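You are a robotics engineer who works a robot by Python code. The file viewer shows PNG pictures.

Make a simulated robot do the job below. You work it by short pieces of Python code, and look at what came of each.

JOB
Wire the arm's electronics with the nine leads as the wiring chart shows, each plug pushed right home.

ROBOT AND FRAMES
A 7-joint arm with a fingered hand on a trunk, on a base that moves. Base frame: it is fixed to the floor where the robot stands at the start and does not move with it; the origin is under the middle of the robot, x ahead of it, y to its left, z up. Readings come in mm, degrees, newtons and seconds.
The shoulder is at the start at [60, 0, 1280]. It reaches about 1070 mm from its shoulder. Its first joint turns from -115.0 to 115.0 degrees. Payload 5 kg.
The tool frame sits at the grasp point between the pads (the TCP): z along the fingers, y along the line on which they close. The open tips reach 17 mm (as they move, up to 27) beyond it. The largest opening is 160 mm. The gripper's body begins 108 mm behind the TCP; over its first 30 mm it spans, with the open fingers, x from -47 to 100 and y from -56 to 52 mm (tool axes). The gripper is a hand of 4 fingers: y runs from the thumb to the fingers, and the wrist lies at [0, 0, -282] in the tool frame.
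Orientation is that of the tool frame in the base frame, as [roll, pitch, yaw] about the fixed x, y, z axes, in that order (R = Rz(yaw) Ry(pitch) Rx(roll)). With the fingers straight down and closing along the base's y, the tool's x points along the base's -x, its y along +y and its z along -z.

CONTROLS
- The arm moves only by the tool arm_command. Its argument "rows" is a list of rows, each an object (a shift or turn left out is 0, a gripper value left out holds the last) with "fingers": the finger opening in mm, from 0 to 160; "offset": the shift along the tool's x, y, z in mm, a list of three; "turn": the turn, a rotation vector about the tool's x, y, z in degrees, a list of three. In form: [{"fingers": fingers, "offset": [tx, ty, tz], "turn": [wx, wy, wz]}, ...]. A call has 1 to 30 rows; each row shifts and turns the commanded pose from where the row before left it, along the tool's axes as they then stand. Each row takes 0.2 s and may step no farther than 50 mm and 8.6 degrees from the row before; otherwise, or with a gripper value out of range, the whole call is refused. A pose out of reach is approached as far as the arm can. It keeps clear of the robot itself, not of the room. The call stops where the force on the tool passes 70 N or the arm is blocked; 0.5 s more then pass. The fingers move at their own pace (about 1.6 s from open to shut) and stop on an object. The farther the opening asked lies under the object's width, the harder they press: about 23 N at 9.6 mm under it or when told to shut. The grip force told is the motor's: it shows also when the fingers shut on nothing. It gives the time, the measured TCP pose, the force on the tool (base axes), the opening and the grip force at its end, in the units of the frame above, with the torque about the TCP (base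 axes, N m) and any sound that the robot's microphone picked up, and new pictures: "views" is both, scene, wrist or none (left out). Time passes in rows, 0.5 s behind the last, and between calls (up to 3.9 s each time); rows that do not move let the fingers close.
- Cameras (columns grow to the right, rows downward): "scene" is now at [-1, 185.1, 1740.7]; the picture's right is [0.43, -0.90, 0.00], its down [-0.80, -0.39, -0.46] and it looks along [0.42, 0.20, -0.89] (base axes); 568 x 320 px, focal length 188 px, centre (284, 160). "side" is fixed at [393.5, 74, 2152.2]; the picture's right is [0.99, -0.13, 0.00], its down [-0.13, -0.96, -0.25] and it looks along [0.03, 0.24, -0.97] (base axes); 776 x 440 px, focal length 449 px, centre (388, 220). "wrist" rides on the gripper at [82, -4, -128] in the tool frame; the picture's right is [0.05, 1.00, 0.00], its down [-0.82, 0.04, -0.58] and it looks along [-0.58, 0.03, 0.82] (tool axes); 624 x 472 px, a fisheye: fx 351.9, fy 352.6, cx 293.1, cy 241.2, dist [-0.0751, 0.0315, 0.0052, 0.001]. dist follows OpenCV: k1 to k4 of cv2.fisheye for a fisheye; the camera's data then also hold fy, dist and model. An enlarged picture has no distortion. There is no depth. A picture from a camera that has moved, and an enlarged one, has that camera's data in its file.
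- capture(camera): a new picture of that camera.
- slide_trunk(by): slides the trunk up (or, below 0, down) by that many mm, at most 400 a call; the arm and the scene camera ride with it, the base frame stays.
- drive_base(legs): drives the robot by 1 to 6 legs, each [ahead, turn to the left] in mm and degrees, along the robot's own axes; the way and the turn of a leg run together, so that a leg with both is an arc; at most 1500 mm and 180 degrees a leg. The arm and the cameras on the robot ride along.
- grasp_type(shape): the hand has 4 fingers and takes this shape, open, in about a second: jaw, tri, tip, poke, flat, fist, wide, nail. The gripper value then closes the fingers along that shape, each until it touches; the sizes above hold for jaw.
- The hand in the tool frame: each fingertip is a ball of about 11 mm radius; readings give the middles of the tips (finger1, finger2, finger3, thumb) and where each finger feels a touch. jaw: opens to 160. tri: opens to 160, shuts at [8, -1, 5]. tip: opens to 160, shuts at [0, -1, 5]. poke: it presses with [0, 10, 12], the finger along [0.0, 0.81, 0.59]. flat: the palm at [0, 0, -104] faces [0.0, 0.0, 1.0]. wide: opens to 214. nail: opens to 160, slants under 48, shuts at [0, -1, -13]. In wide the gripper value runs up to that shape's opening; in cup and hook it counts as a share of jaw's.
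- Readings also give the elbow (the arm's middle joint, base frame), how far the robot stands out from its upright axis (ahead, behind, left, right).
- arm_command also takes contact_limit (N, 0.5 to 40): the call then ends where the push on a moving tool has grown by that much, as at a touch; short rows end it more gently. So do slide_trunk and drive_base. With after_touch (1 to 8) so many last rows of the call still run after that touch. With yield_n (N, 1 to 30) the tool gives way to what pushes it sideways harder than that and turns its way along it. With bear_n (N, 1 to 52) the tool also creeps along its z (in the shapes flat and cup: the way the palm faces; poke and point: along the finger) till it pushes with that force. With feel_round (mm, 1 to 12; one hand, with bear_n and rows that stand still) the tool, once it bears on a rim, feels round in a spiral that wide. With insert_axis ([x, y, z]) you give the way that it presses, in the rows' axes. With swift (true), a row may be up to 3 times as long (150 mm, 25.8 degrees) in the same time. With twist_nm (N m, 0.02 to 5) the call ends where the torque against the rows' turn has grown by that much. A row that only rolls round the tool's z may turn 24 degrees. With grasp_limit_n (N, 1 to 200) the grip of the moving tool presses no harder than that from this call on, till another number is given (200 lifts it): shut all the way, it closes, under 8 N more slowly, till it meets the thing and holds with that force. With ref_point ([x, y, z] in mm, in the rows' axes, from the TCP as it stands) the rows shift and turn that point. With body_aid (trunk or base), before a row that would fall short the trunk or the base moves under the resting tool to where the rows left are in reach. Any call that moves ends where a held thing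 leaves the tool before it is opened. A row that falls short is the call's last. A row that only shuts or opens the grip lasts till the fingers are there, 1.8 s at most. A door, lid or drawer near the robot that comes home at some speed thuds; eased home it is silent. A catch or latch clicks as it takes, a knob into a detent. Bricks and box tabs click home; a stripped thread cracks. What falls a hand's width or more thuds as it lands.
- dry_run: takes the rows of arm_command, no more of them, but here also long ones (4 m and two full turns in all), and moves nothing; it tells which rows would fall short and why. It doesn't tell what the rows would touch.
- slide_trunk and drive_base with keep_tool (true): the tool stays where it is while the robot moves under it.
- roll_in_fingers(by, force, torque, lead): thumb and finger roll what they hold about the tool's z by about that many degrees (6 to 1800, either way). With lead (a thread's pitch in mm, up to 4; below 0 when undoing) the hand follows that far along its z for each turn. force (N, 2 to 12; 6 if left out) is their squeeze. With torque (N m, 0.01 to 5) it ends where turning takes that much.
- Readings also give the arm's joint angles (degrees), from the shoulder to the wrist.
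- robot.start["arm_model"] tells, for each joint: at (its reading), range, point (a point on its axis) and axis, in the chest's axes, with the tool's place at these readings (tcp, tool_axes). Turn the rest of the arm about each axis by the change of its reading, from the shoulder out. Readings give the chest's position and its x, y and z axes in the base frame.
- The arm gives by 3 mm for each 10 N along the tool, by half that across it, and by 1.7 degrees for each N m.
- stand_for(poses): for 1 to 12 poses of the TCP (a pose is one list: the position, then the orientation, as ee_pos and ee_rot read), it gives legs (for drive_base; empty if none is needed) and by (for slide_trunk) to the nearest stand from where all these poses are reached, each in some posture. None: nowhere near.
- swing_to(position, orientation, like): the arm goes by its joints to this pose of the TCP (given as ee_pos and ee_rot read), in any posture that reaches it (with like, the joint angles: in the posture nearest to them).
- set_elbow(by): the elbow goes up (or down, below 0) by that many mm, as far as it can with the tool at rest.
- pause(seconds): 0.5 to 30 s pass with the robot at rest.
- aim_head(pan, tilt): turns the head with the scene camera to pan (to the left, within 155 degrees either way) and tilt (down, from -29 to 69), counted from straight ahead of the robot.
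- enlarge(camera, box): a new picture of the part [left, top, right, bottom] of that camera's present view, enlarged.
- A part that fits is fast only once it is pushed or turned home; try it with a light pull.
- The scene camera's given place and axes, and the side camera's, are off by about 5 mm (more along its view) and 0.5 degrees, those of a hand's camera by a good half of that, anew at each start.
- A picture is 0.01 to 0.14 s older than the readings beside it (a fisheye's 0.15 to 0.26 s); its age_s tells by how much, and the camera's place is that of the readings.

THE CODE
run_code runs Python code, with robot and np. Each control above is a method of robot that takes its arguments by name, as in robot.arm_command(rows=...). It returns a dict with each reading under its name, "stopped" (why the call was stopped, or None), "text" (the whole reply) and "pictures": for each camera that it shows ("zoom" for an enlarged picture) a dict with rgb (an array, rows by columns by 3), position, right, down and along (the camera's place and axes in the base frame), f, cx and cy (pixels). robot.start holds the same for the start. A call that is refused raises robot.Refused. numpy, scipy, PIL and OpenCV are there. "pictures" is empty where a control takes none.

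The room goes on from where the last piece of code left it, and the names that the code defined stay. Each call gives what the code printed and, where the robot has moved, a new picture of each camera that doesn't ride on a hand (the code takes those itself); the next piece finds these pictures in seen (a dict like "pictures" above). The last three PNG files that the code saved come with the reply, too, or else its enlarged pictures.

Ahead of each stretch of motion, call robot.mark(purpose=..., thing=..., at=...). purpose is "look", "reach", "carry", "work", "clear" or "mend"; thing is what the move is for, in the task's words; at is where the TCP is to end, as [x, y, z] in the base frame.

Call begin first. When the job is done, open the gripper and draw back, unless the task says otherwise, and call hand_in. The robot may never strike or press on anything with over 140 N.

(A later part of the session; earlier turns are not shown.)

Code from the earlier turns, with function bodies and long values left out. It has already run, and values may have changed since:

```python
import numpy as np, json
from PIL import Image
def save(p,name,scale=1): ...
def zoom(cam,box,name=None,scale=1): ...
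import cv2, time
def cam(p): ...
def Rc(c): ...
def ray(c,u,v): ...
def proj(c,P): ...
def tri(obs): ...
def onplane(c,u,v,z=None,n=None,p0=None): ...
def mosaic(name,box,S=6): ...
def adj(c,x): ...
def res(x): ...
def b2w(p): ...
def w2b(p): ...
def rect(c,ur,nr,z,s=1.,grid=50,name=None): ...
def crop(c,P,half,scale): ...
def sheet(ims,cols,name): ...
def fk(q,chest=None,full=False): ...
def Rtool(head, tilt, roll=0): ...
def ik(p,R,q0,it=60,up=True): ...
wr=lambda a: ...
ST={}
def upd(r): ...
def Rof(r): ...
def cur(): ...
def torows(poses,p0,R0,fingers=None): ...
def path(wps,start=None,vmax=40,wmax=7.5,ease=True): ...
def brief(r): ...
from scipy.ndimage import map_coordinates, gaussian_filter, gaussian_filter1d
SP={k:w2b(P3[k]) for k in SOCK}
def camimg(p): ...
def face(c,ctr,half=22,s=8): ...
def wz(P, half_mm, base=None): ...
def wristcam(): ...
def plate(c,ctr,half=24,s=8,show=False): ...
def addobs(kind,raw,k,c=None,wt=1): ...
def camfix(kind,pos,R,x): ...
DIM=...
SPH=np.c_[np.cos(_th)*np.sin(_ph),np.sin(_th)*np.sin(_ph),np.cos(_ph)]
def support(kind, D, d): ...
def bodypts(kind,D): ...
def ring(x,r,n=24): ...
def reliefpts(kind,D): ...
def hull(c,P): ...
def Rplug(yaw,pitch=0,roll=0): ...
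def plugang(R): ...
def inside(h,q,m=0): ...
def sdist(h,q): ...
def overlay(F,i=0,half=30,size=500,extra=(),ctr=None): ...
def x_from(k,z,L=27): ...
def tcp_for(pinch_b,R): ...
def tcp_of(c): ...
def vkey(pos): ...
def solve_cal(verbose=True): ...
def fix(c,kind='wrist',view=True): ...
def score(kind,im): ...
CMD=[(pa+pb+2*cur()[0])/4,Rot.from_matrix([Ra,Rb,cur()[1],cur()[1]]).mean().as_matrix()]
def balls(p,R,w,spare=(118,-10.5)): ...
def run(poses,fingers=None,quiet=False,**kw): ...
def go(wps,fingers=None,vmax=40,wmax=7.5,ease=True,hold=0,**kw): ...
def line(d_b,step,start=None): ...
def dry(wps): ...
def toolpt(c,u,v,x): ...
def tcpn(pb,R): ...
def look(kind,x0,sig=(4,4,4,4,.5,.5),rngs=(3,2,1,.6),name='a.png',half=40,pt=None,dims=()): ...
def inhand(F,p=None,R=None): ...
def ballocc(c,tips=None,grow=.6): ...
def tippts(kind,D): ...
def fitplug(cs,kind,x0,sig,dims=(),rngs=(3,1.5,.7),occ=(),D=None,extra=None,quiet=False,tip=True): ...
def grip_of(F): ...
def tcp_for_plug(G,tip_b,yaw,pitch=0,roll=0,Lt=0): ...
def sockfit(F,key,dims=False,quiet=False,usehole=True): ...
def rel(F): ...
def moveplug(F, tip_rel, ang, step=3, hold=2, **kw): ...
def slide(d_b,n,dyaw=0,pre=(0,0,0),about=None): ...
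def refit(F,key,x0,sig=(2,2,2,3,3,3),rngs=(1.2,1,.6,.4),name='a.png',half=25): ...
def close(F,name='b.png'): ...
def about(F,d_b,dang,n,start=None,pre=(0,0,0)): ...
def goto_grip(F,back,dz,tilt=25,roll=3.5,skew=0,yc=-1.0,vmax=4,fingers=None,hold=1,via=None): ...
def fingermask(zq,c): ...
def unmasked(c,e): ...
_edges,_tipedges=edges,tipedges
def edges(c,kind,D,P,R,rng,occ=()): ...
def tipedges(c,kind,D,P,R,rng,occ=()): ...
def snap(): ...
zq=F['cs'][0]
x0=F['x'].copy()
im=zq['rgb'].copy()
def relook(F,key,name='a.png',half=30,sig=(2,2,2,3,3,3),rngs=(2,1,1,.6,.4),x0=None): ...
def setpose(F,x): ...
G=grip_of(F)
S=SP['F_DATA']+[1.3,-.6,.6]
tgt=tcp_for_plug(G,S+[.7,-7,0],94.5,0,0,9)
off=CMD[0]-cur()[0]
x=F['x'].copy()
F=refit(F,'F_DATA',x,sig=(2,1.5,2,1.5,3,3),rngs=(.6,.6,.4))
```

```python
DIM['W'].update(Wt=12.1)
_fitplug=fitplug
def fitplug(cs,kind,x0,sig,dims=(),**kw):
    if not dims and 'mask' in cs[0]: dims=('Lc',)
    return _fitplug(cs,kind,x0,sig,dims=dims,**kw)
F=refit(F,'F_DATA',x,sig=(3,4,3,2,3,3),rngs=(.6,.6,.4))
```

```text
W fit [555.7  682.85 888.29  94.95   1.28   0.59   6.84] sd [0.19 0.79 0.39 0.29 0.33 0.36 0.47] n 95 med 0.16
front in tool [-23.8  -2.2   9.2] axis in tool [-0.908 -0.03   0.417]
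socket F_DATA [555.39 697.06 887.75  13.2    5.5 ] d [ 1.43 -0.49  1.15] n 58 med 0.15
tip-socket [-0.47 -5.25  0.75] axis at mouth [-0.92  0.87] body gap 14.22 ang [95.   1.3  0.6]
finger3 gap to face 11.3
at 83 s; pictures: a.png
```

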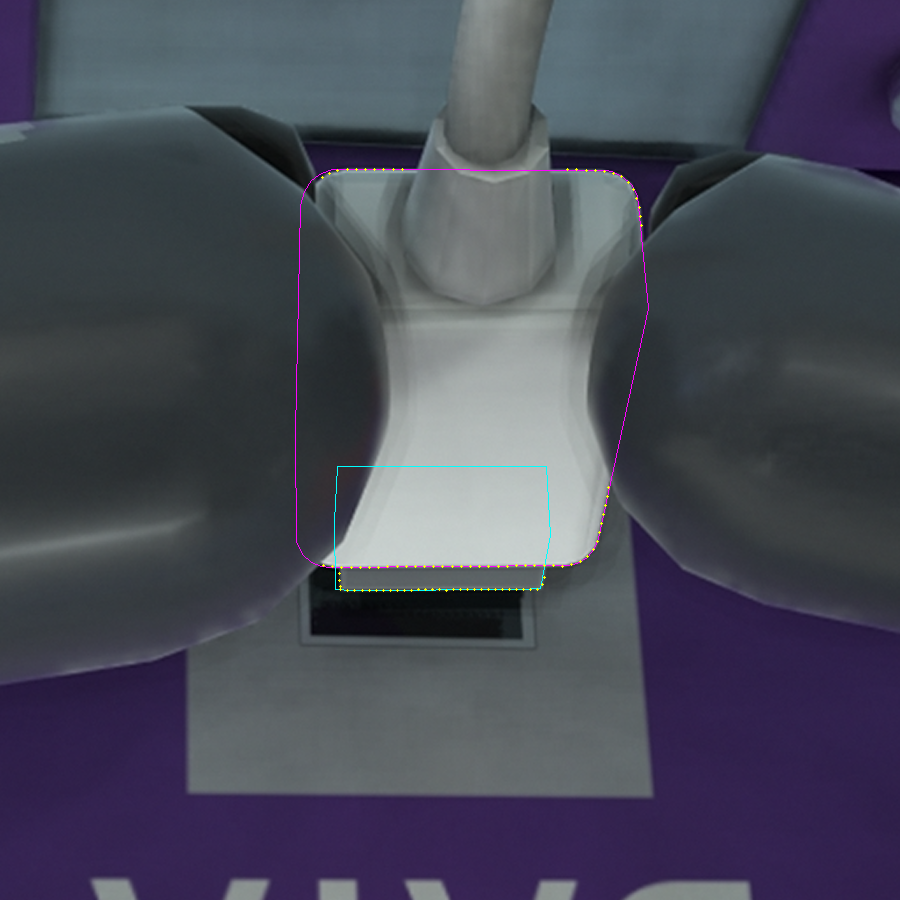

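```python
robot.mark(purpose='work',thing='white lead plug into FORCE METER: DATA',at=(CMD[0]+b2w([0,13,0])).round().tolist())
r=run(slide([-.8,9.5,0],11,0,(1.0,0,-.25)),contact_limit=3.5)
F=relook(F,'F_DATA',sig=(2,3,2,2,3,3),rngs=(1,.6,.6,.4)); zz=close(F)
```

```text
t 85.7 unz [557.  663.9 884.1] F(unz) [ 0.6 -1.8  0.3] w 6.9 ff 14.0 q [5, 89, 56, 42, -55, 59, -151] STOP:stopped in row 10: the force on the tool changed by as much as was asked; the commanded pose now lies on the row's line, as far along as the tool got
    fingertips: [[30.6, 97.1, 4.1], [-0.3, 13.6, -10.8], [-29.7, 93.5, 4.2], [0.0, -18.6, -14.8]]
    touch: [-, [-3.6, 6.5, -1.6], -, [-4.1, -10.5, -1.7]]
    joints allow a turn about the tool's z of: [350.0, -20.0]
    stopped in row 10: the force on the tool changed by as much as was asked; the commanded pose now lies on the row's line, as far along as the tool got
    err [-0.3 -1.5  1.7] [-0.04 -0.33 -0.02] rows 11 M [ 0.02  0.   -0.03]
W fit [556.75 689.11 886.65  94.82   2.51   0.63   7.44] sd [0.45 2.09 0.93 0.46 1.14 0.47 0.37] n 71 med 0.32
front in tool [-24.2  -2.1   9. ] axis in tool [-0.917 -0.031  0.397]
socket F_DATA [555.44 697.2  886.2   13.2    5.5 ] d [ 1.48 -0.36 -0.4 ] n 38 med 0.23
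tip-socket [0.55 0.87 0.84] axis at mouth [0.63 0.8 ] body gap 8.09 ang [94.8  2.5  0.6]
finger3 gap to face 5.5
at 86 s; pictures: scene, side, a.png, b.png
```

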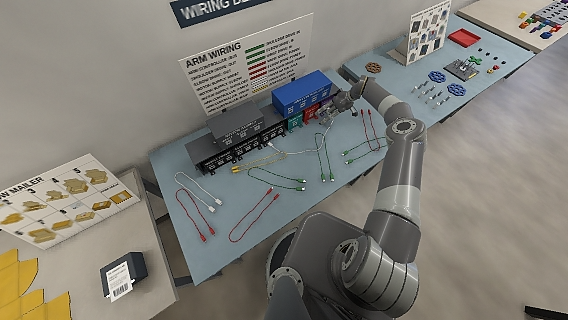

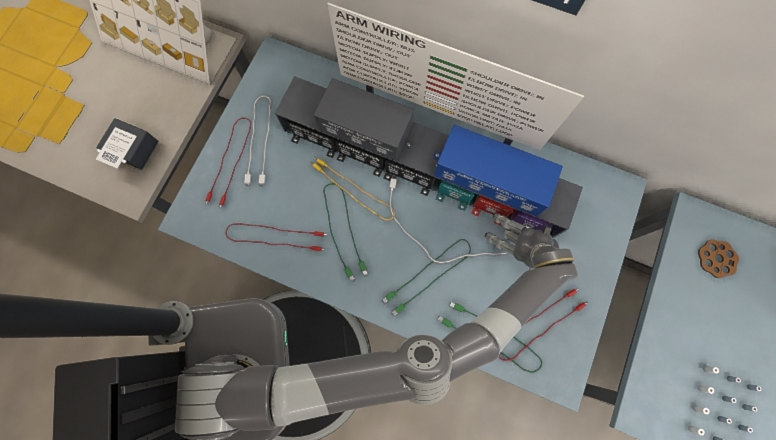

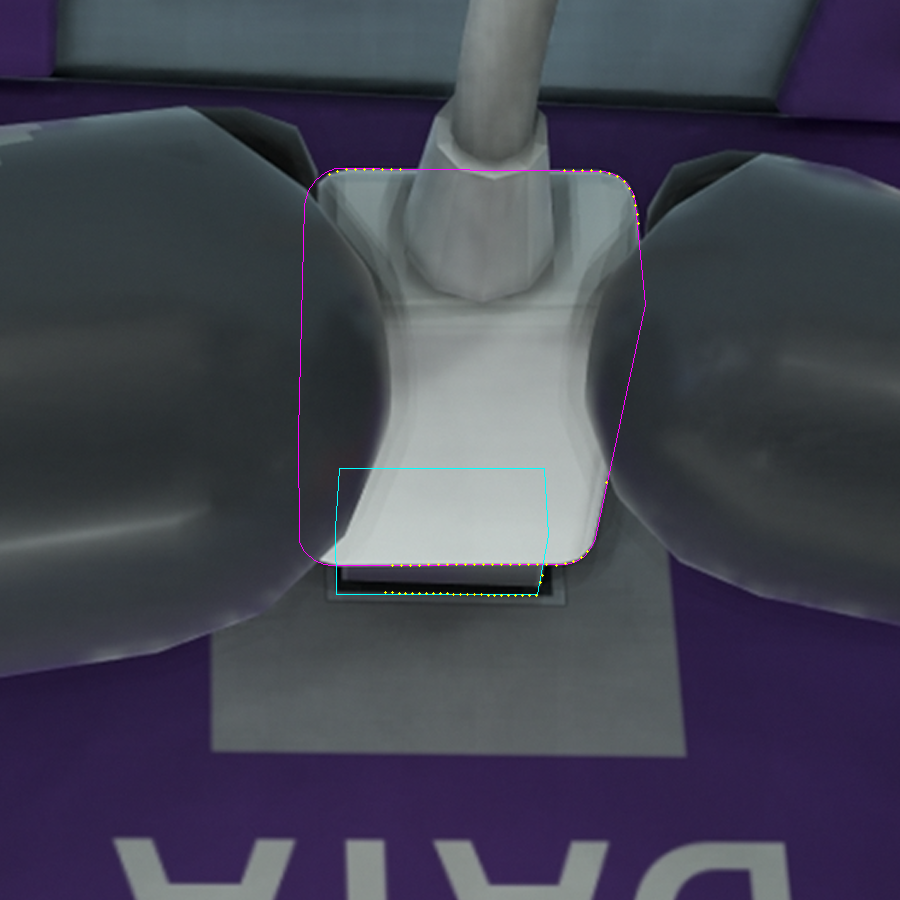

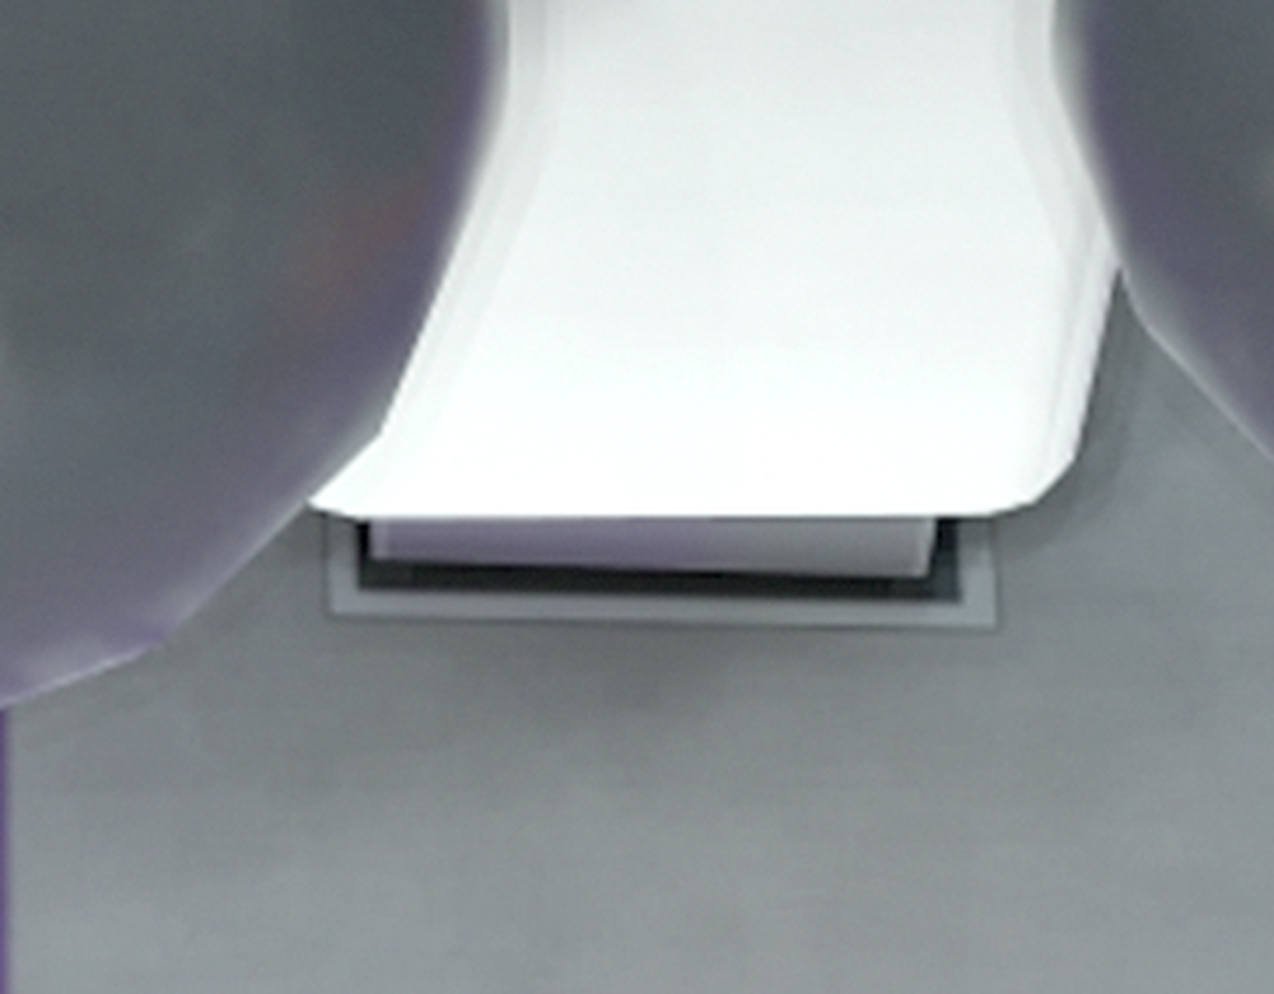

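```python
r=run(slide([-.5,5.5,0],7),contact_limit=13)
F=relook(F,'F_DATA',sig=(2,3,2,2,3,3),rngs=(1.5,1,.6,.6,.4)); zz=close(F)
```

```text
t 87.4 unz [558.1 663.6 884.8] F(unz) [ 0.3 -8.8  0.8] w 7.4 ff 14.1 q [4, 89, 56, 41, -55, 60, -152] 
    fingertips: [[30.6, 97.1, 4.1], [-0.3, 13.6, -10.8], [-29.7, 93.5, 4.2], [0.0, -18.6, -14.8]]
    touch: [-, [-3.0, 6.9, -1.8], -, [-2.1, -10.1, -2.4]]
    joints allow a turn about the tool's z of: [350.0, -20.0]
    err [ 1.6 -5.8  0.7] [-0.19 -0.11  0.16] rows 7 M [ 0.03 -0.03  0.02]
W fit [556.97 688.98 887.68  95.84   0.76   1.14   6.94] sd [0.46 2.09 0.94 0.54 1.09 0.5  0.46] n 66 med 0.33
front in tool [-22.8  -1.8   7.9] axis in tool [-0.905 -0.015  0.425]
socket F_DATA [555.55 697.06 886.69  13.2    5.5 ] d [ 1.6  -0.5   0.09] n 35 med 0.22
tip-socket [0.5  0.88 1.1 ] axis at mouth [0.59 1.09] body gap 8.08 ang [95.8  0.8  1.1]
finger3 gap to face 3.6
at 87 s; pictures: scene, side, a.png, b.png
```

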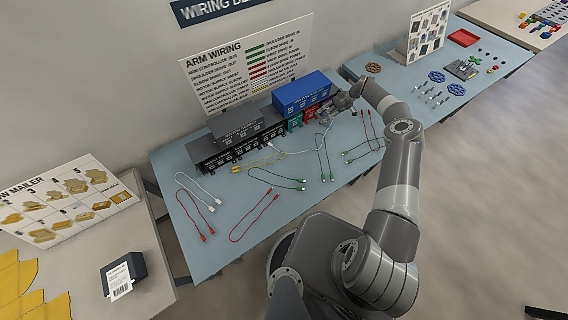

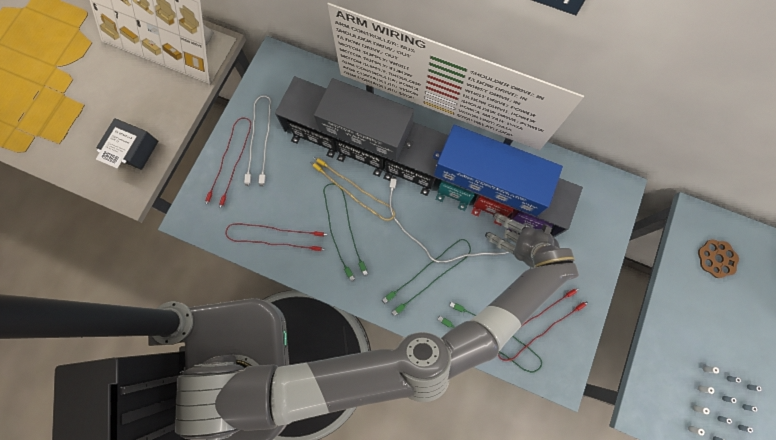

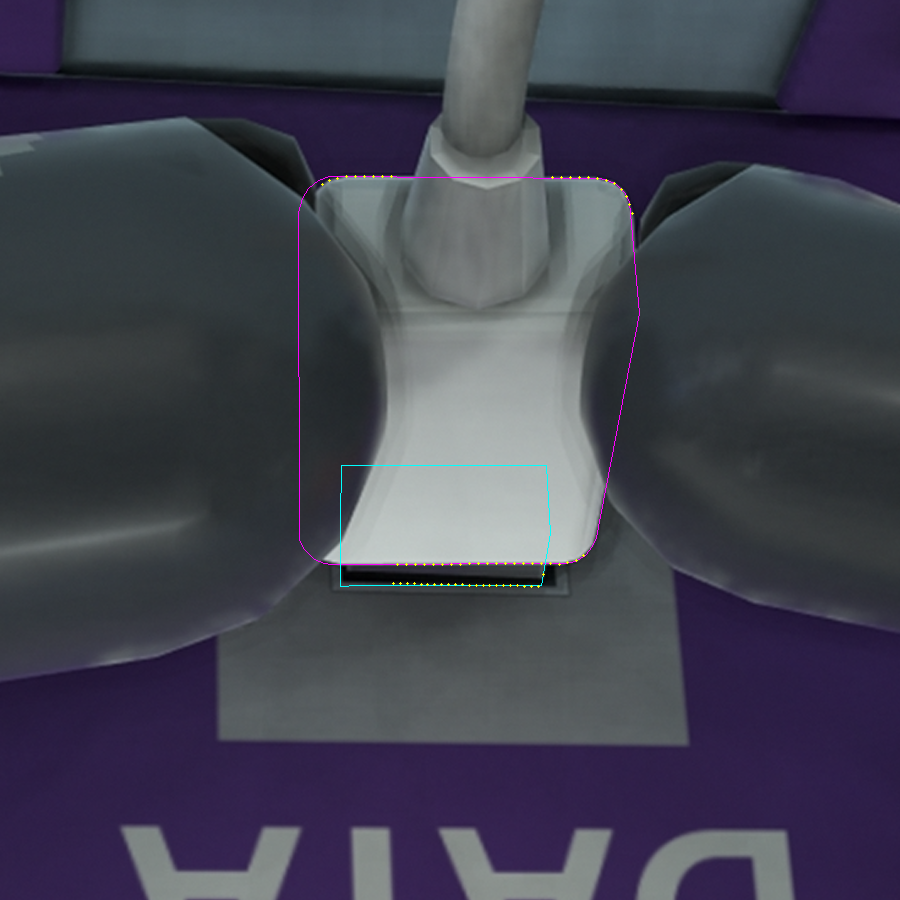

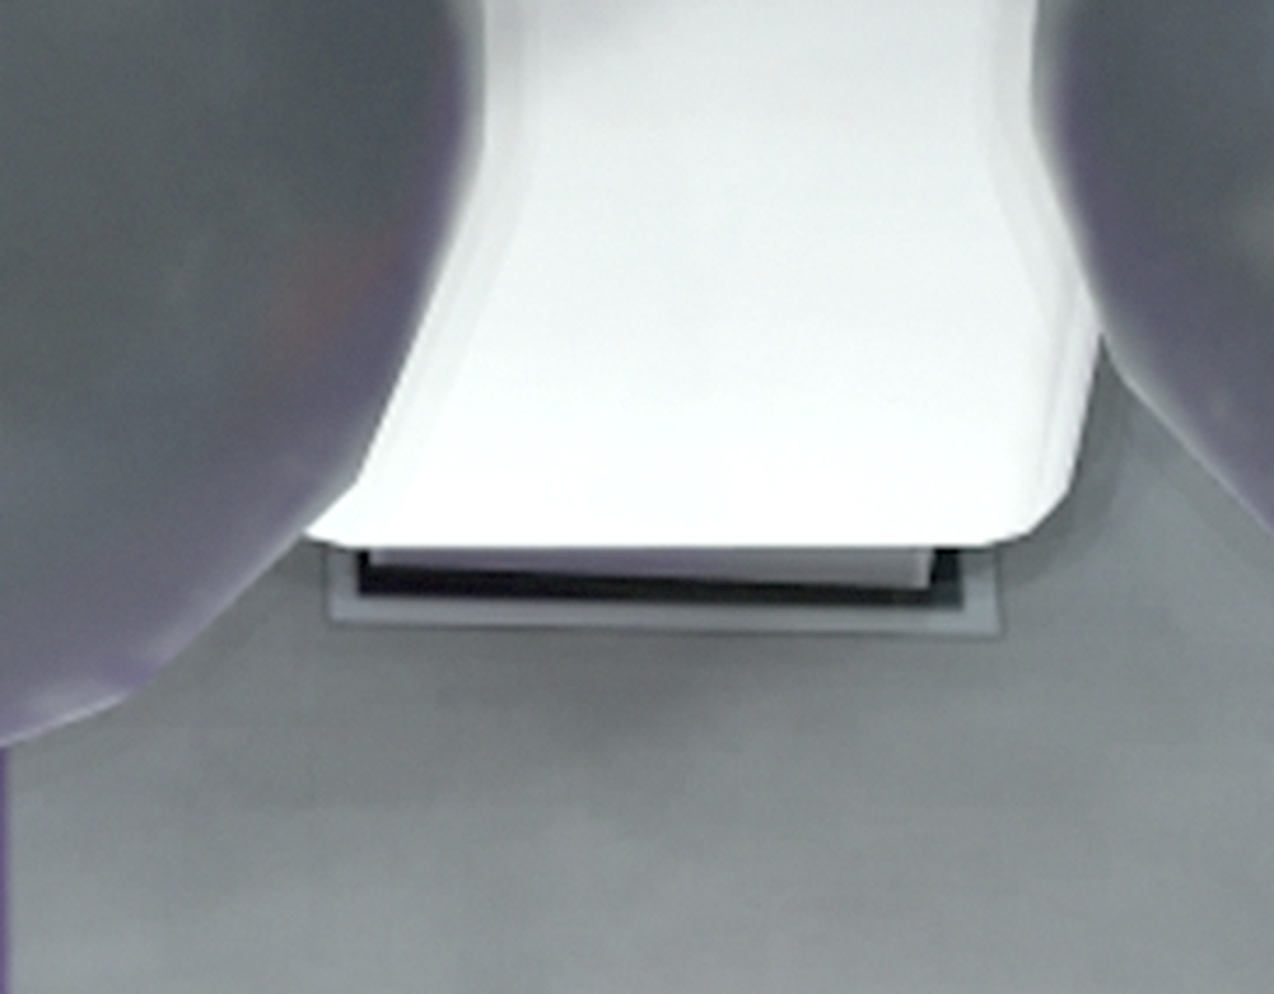

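```python
r=run(slide([-2.8,2.0,0],7,0.3)+[slide([-2.8,2.0,0],7,0.3)[-1]],contact_limit=8)
F=relook(F,'F_DATA',sig=(2,3,2,4,3,3),rngs=(2,1.5,1,.6,.6,.4)); zz=close(F)
```

```text
t 89.3 unz [555.9 666.8 884.6] F(unz) [ 2.9 -8.9  1.3] w 7.5 ff 14.1 q [4, 89, 55, 41, -55, 60, -152] 
    fingertips: [[30.6, 97.1, 4.1], [-0.3, 13.6, -10.8], [-29.7, 93.5, 4.2], [0.0, -18.6, -14.8]]
    touch: [-, [0.0, 7.3, -2.2], -, [-3.9, -9.7, -2.1]]
    joints allow a turn about the tool's z of: [350.0, -20.0]
    err [ 2.1 -4.6  0.5] [-0.1  -0.01 -0.2 ] rows 8 M [ 0.01  0.01 -0.11]
W fit [556.91 688.49 890.43  95.58  -0.7    1.2    6.81] sd [0.44 2.03 0.92 0.49 1.03 0.54 0.61] n 64 med 0.53
front in tool [-20.1  -2.4   4.4] axis in tool [-0.894 -0.025  0.447]
socket F_DATA [555.33 698.12 888.35  13.2    5.5 ] d [1.37 0.56 1.75] n 34 med 0.23
tip-socket [ 0.71 -0.68  1.97] axis at mouth [0.64 1.97] body gap 9.63 ang [95.6 -0.7  1.2]
finger3 gap to face 1.7
at 89 s; pictures: scene, side, a.png, b.png
```

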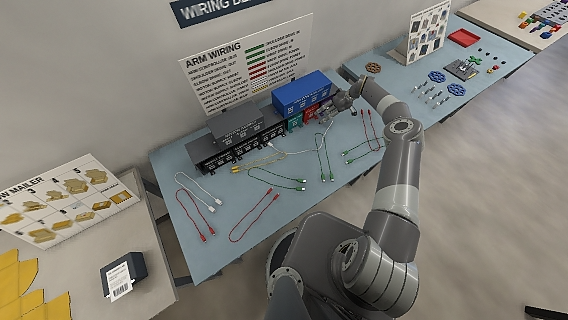

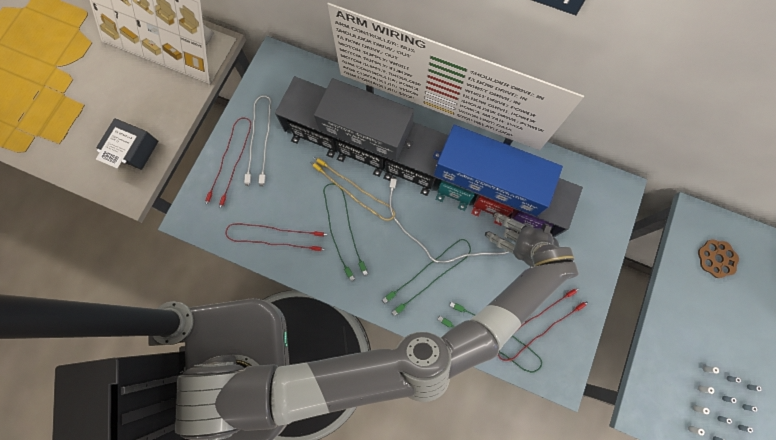

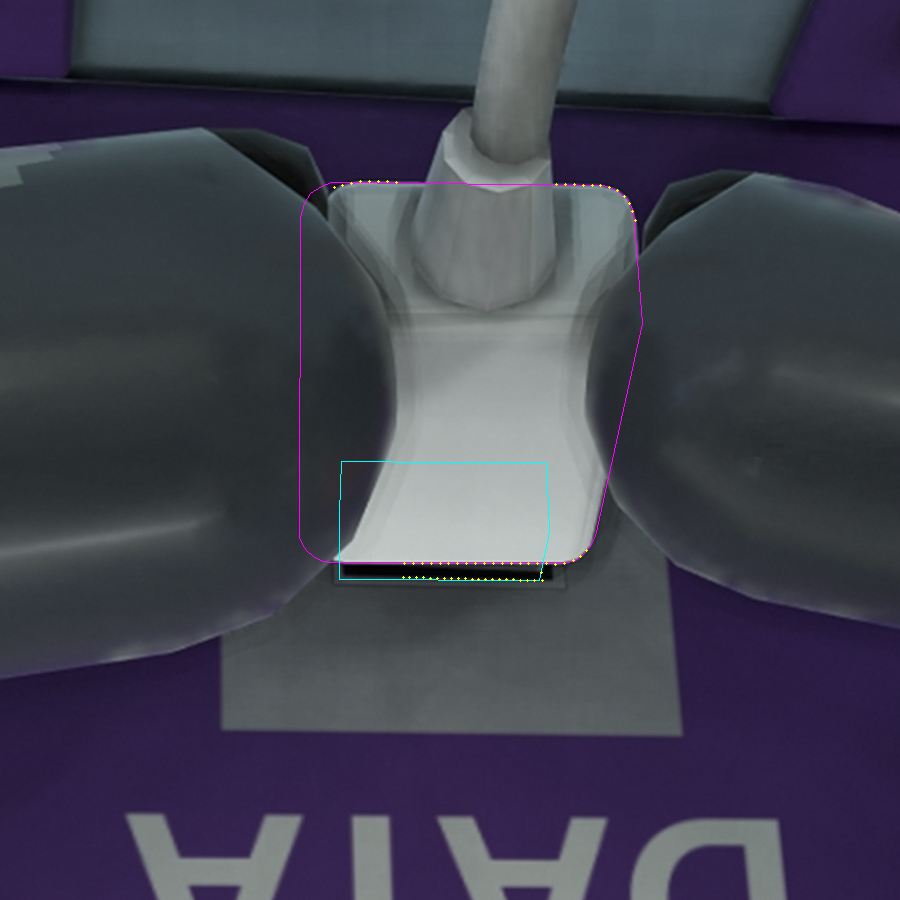

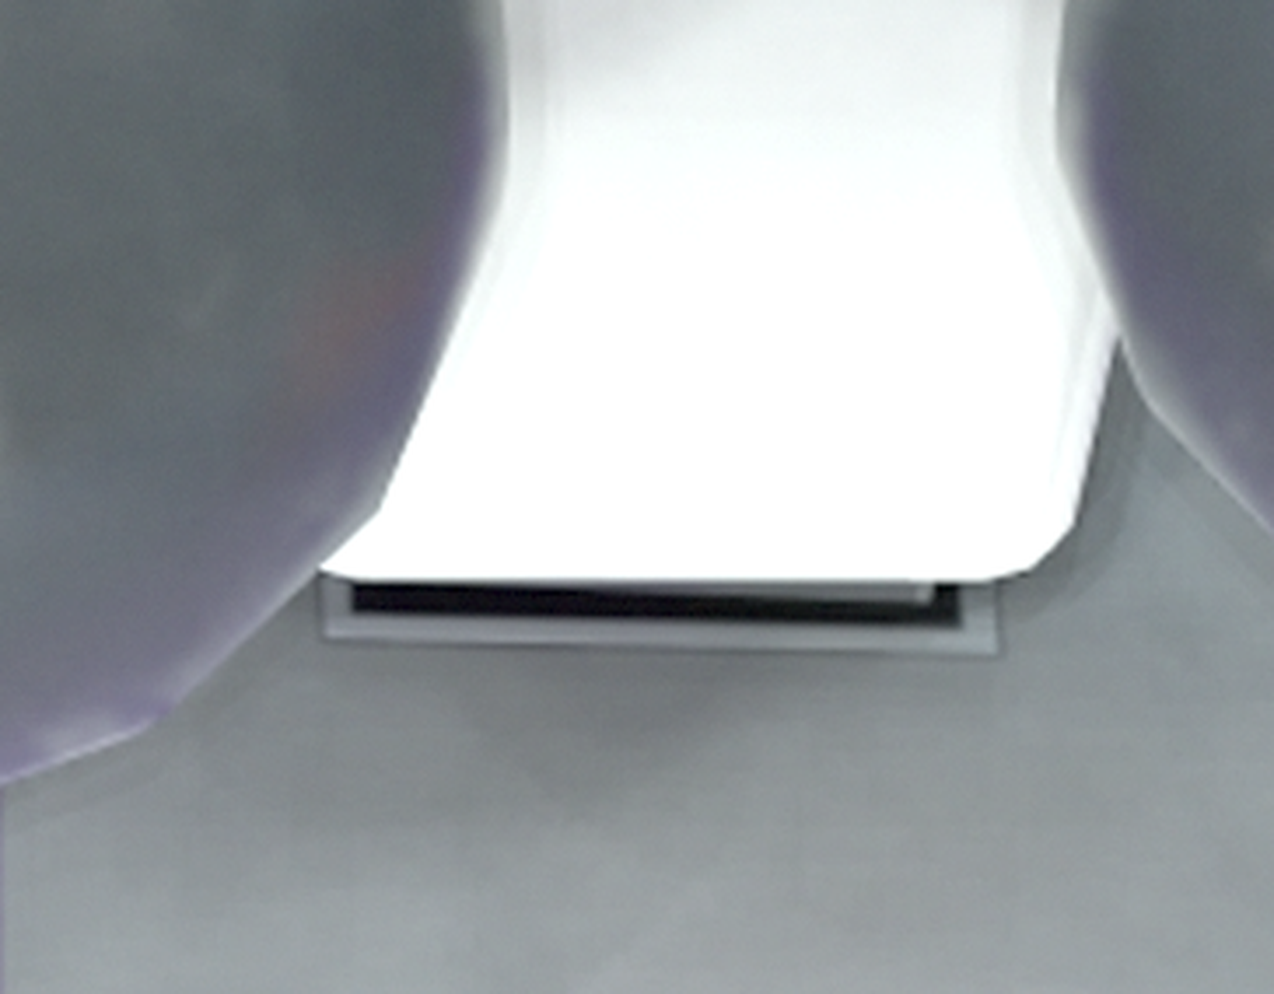

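```python
def seated(F,key,name='a.png',half=30):
    # plug known to stand in the socket: its axis goes through the hole's middle
    c=snap(); p,R=tcp_of(c); kind=F['kind']; x0=inhand(F,p,R) if F.get('held',True) else F['x'].copy()
    z=wz(b2w(SP[key]+[0,-12,0]),half,c); zq=fix(z,view=False); zq['mask']=fingermask(zq,c)
    G=dict(F); G.update(cs=[zq],c=c,tcp=(p,R),z=z); x0[1]=np.clip(x0[1],SP[key][1]-8,SP[key][1]); x0[0]=SP[key][0]+1; x0[2]=SP[key][2]+.5; setpose(G,x0); S=sockfit(G,key,usehole=False,quiet=True)
    def ex(P,R_,D):
        a=w2b(R_[:,0]); d=w2b(P)-S; return (d-a*d[1]/a[1])[[0,2]]/.12
    best=None
    for g in(0.3,2.5,5,7.5):
        x0[:3]=S+[g*np.tan(np.radians(x0[3]-90)),-g,0]; x0[4]=np.clip(x0[4],-2,2)
        H=_fitplug([zq],kind,x0,(2,3,2,3,2.5,2),rngs=(1.2,.8,.5),extra=ex,tip=False,quiet=True)
        e,k=H['E'][0]; sc=(np.abs(sdist(hull(zq,bodypts(kind,H['D'])@H['R'].T+H['P']),e))<1.2).sum()
        if best is None or sc>best[0]: best=(sc,H)
    H=best[1]; H.update(c=c,tcp=(p,R),z=z,S=S); print('inliers',best[0],'front in tool',(R.T@(H['P']-p)).round(1)); rel(H)
    if name: overlay(H,0,half*.85,900,ctr=H['P']-H['R'][:,0]*6).save(name)
    return H
F=seated(F,'F_DATA',None)
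a=slide([-2.5,5.5,0],8,2.5); r=run(a+[a[-1]],contact_limit=10)
F=seated(F,'F_DATA'); zz=close(F)
```

```text
inliers 39 front in tool [-23.9  -2.    8.8]
tip-socket [-0.38  4.49  0.19] axis at mouth [0.02 0.  ] body gap 4.47 ang [95.1  2.4  1. ]
finger3 gap to face 1.7
t 91.3 unz [555.1 671.6 883.9] F(unz) [ 3.9 -4.6  0.6] w 6.8 ff 13.6 q [2, 91, 56, 36, -55, 64, -157] 
    fingertips: [[30.6, 97.1, 4.1], [-0.1, 13.6, -11.2], [-29.7, 93.5, 4.2], [0.0, -18.6, -14.8]]
    touch: [-, [5.3, 6.2, -2.5], -, [-1.7, -10.7, -2.0]]
    joints allow a turn about the tool's z of: [350.0, -10.0]
    err [ 3.9 -5.3 -0.2] [-0.11  0.08 -0.26] rows 9 M [-0.02  0.02 -0.13]
inliers 45 front in tool [-17.9  -3.5   7.7]
tip-socket [-0.38  4.74  0.4 ] axis at mouth [-0.02 -0.02] body gap 4.20 ang [94.4  5.1 -0.4]
finger3 gap to face -0.1
at 91 s; pictures: scene, side, a.png, b.png
```

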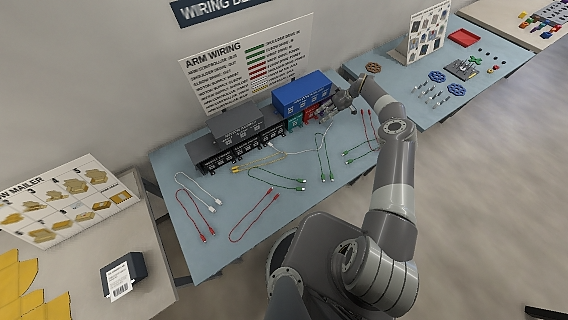

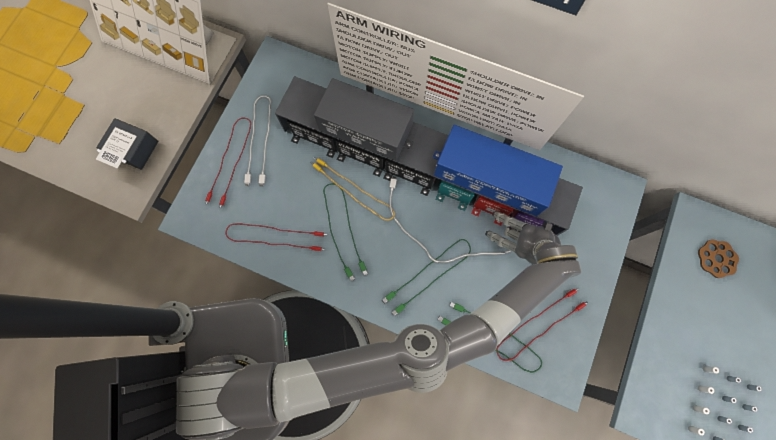

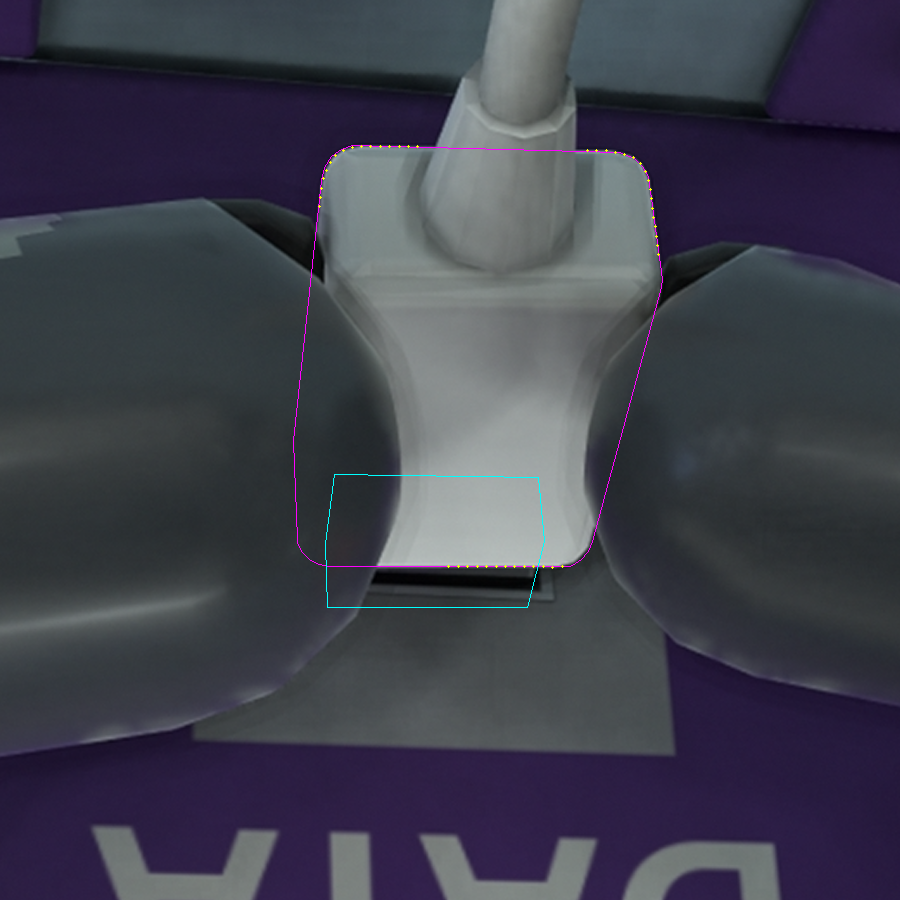

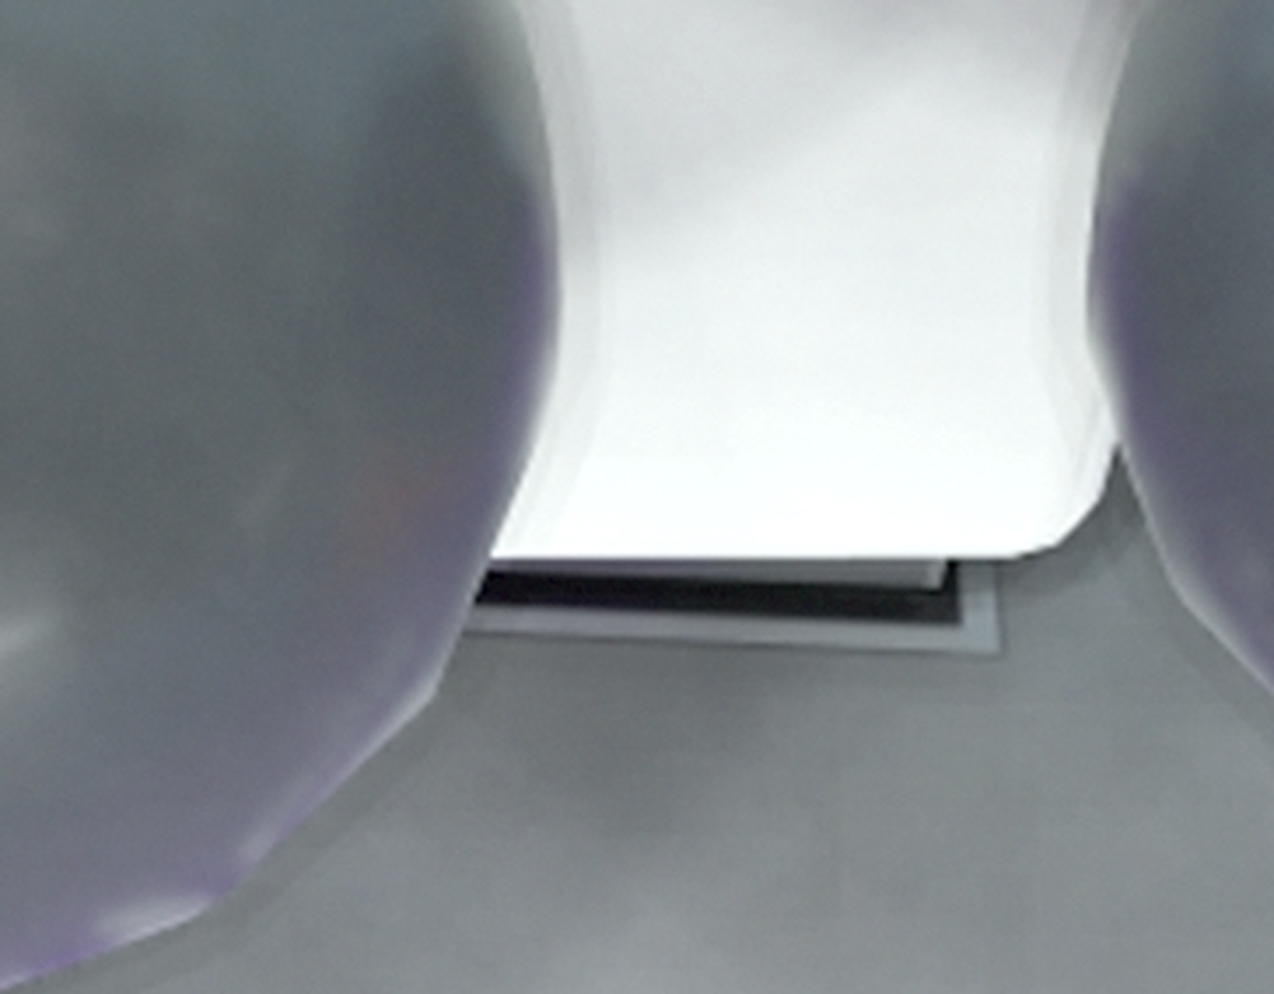

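```python
BALL=np.array([0,-1,-13.])
p,R=cur(); CMDold=list(CMD)
rest=(p+b2w([0,0,-.5]),CMD[1]); Rp=Rtool(94,25,0)
S=F['S']; rear=w2b(F['P']-F['R'][:,0]*27.6); pc,Rc_=F['tcp']; off=p-pc
tgt=b2w([S[0]+1.5,rear[1]-13,S[2]-1.0])-Rp@BALL
poses=[(0.5*(CMD[0]+rest[0]),CMD[1]),rest,rest,rest]; w=path([(tgt+b2w([0,0,4]),Rp),(tgt,Rp)],rest,vmax=6,wmax=2,ease=False)
r=run(poses+w+[w[-1]]*3,fingers=[0,0,21,21]+[21]*len(w)+[7]*3,grasp_limit_n=200)
F['held']=False; F=seated(F,'F_DATA'); F['held']=False
p,R=F['tcp']; print('ball mid rel rear',w2b(p+R@BALL-(F['P']-F['R'][:,0]*27.6)).round(1))
```

```text
t 95.8 unz [556.1 656.5 876.1] F(unz) [ 0.7 -0.6 -0.8] w 7.1 ff 0.0 q [7, 85, 52, 52, -57, 50, -140] 
    mean force: [-0.13, 0.21, -0.22]
    fingertips: [[29.7, 125.6, -15.3], [0.1, 14.0, -12.6], [-29.9, 124.9, -15.0], [0.1, -16.5, -13.0]]
    joints allow a turn about the tool's z of: [360.0, -30.0]
    err [ 0.1 -1.9  0.9] [0.09 0.19 0.01] rows 12 M [-0.    0.02  0.  ]
inliers 61 front in tool [-35.5  -1.6   5.3]
tip-socket [-0.32  4.3   0.38] axis at mouth [-0.03 -0.05] body gap 4.63 ang [93.8  5.8 -0.7]
finger3 gap to face 16.4
ball mid rel rear [  0.5 -12.4   4.4]
at 96 s; pictures: scene, side, a.png
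```

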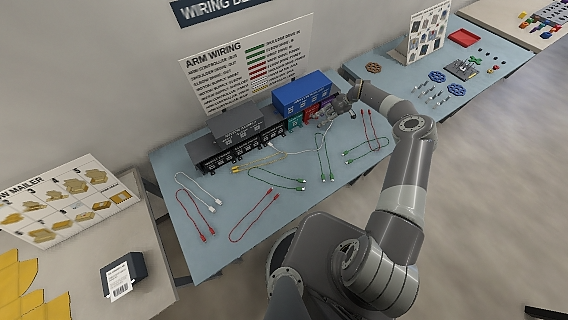

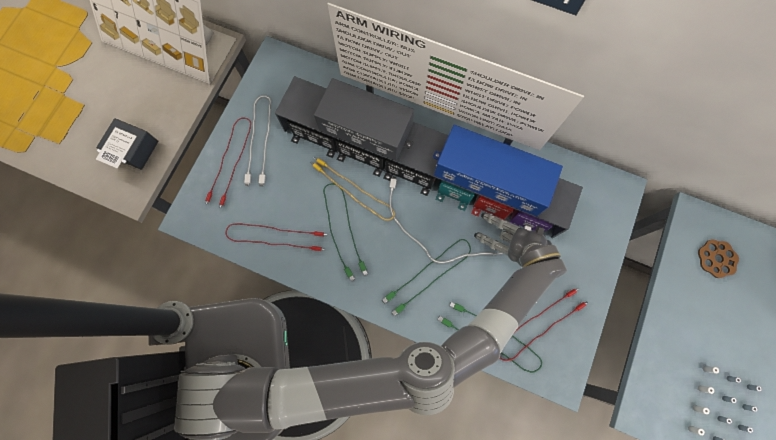

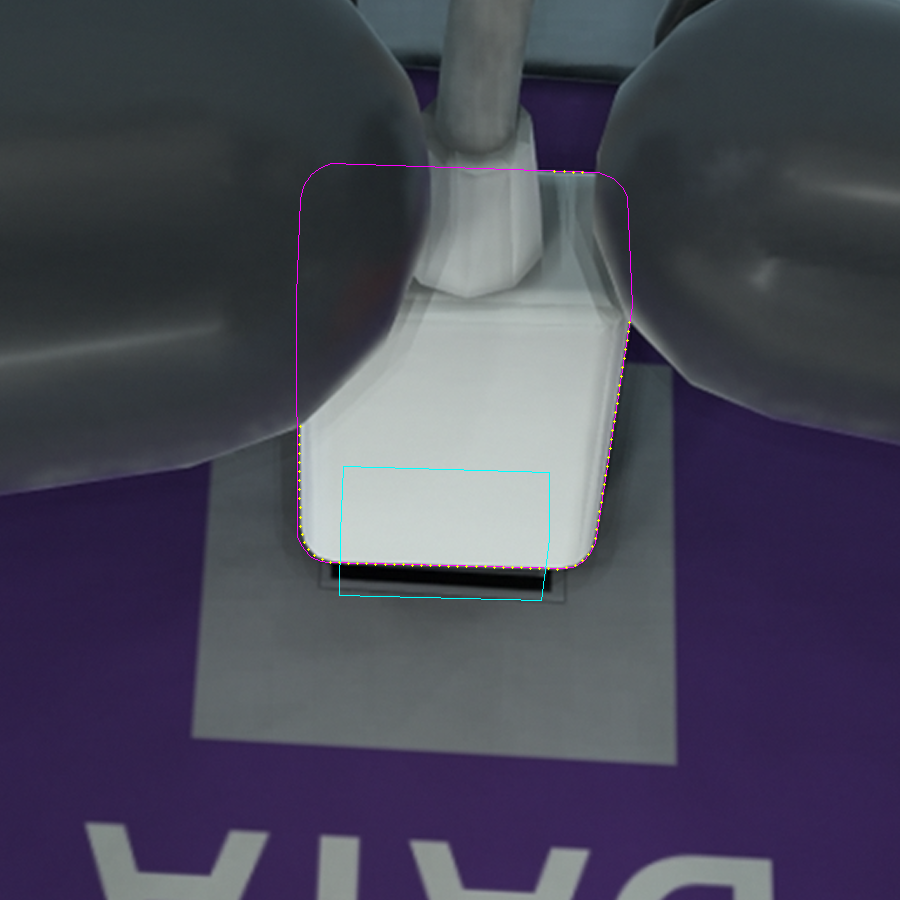

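```python
c=snap(); save(c,'b.png',1.6)
H=seated(F,'F_DATA',name='a.png')
print(ST['fingertips'], w2b(CMD[0]), w2b(cur()[0]))
```

```text
inliers 61 front in tool [-35.5  -1.6   5.3]
tip-socket [-0.31  4.3   0.38] axis at mouth [-0.03 -0.05] body gap 4.63 ang [93.8  5.8 -0.7]
finger3 gap to face 16.4
[[29.7, 125.6, -15.3], [0.1, 14.0, -12.6], [-29.9, 124.9, -15.0], [0.1, -16.5, -13.0]] [555.93360191 658.45866869 875.19321835] [556.06263122 656.51562827 876.1       ]
at 96 s; pictures: b.png, a.png
```

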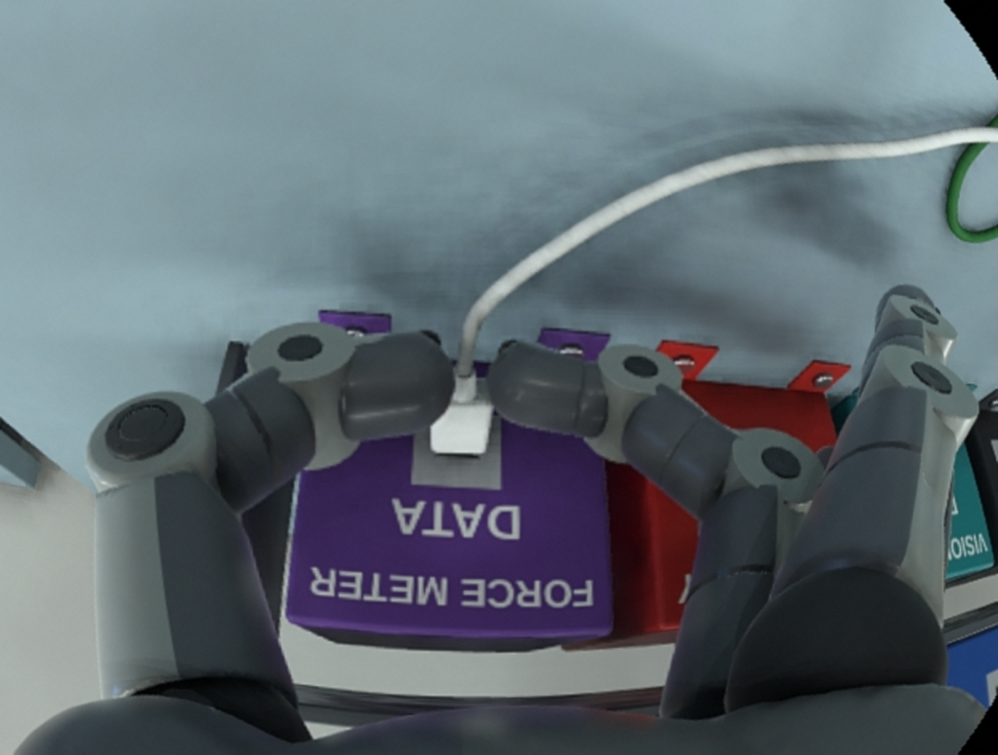

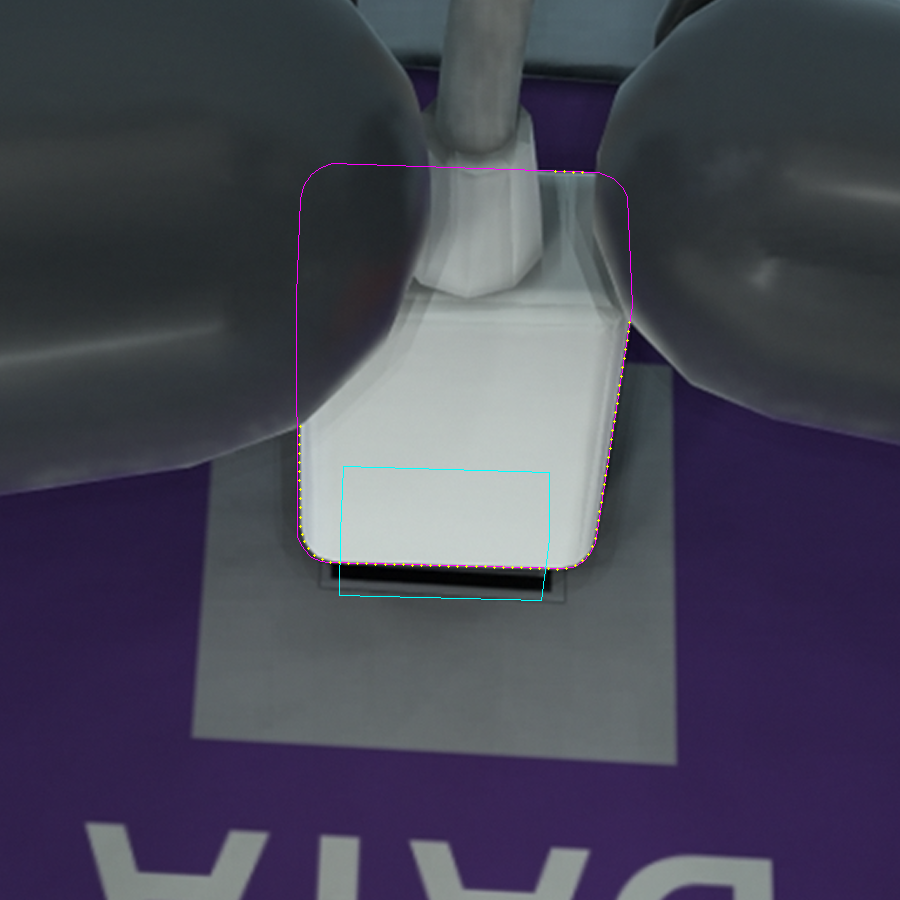

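```python
robot.mark(purpose='work',thing='white lead plug in FORCE METER DATA',at=(CMD[0]+b2w([1,12,0])).tolist())
ps=line([1.0,2,0],2); ps+=line([0,12,0],2,start=ps[-1])
r=run(ps,contact_limit=18)
r2=upd(robot.pause(seconds=0.5)); brief(r2)
H=seated(F,'F_DATA',name='a.png'); save(ST['cam'],'b.png',1.6)
```

```text
t 98.4 unz [561.2 662.3 873.9] F(unz) [-0.6 -4.5  0.2] w 6.8 ff 0.1 q [5, 87, 52, 48, -56, 52, -142] STOP:stopped in row 8: the force on the tool changed by as much as was asked; the commanded pose now lies on the row's line, as far along as the tool got
    fingertips: [[29.0, 124.5, -15.2], [0.1, 14.0, -12.6], [-29.9, 124.9, -15.0], [0.1, -16.3, -14.5]]
    touch: [-, [-6.6, 8.6, -1.9], -, [-7.8, -7.1, -2.5]]
    joints allow a turn about the tool's z of: [350.0, -30.0]
    stopped in row 8: the force on the tool changed by as much as was asked; the commanded pose now lies on the row's line, as far along as the tool got
    err [  4.3 -10.2  -1.3] [-0.22  0.35 -0.21] rows 8 M [ 0.01  0.03 -0.02]
t 98.9 unz [561.4 662.2 873.6] F(unz) [-0.6 -2.9 -0.5] w 7.0 ff 0.1 q [5, 87, 52, 48, -56, 52, -142] 
    mean force: [-1.39, -2.58, 0.35]
    fingertips: [[29.0, 124.5, -15.2], [0.1, 14.0, -12.6], [-29.9, 124.9, -15.0], [0.1, -16.3, -14.5]]
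    touch: [-, [-6.0, 8.9, -1.9], -, [-8.2, -7.1, -2.2]]
inliers 67 front in tool [-33.5   3.2   1.4]
tip-socket [-0.89  6.2   0.75] axis at mouth [ 0.07 -0.06] body gap 2.63 ang [98.7  7.4 -0.2]
finger3 gap to face 10.0
at 99 s; pictures: scene, side, a.png, b.png
```

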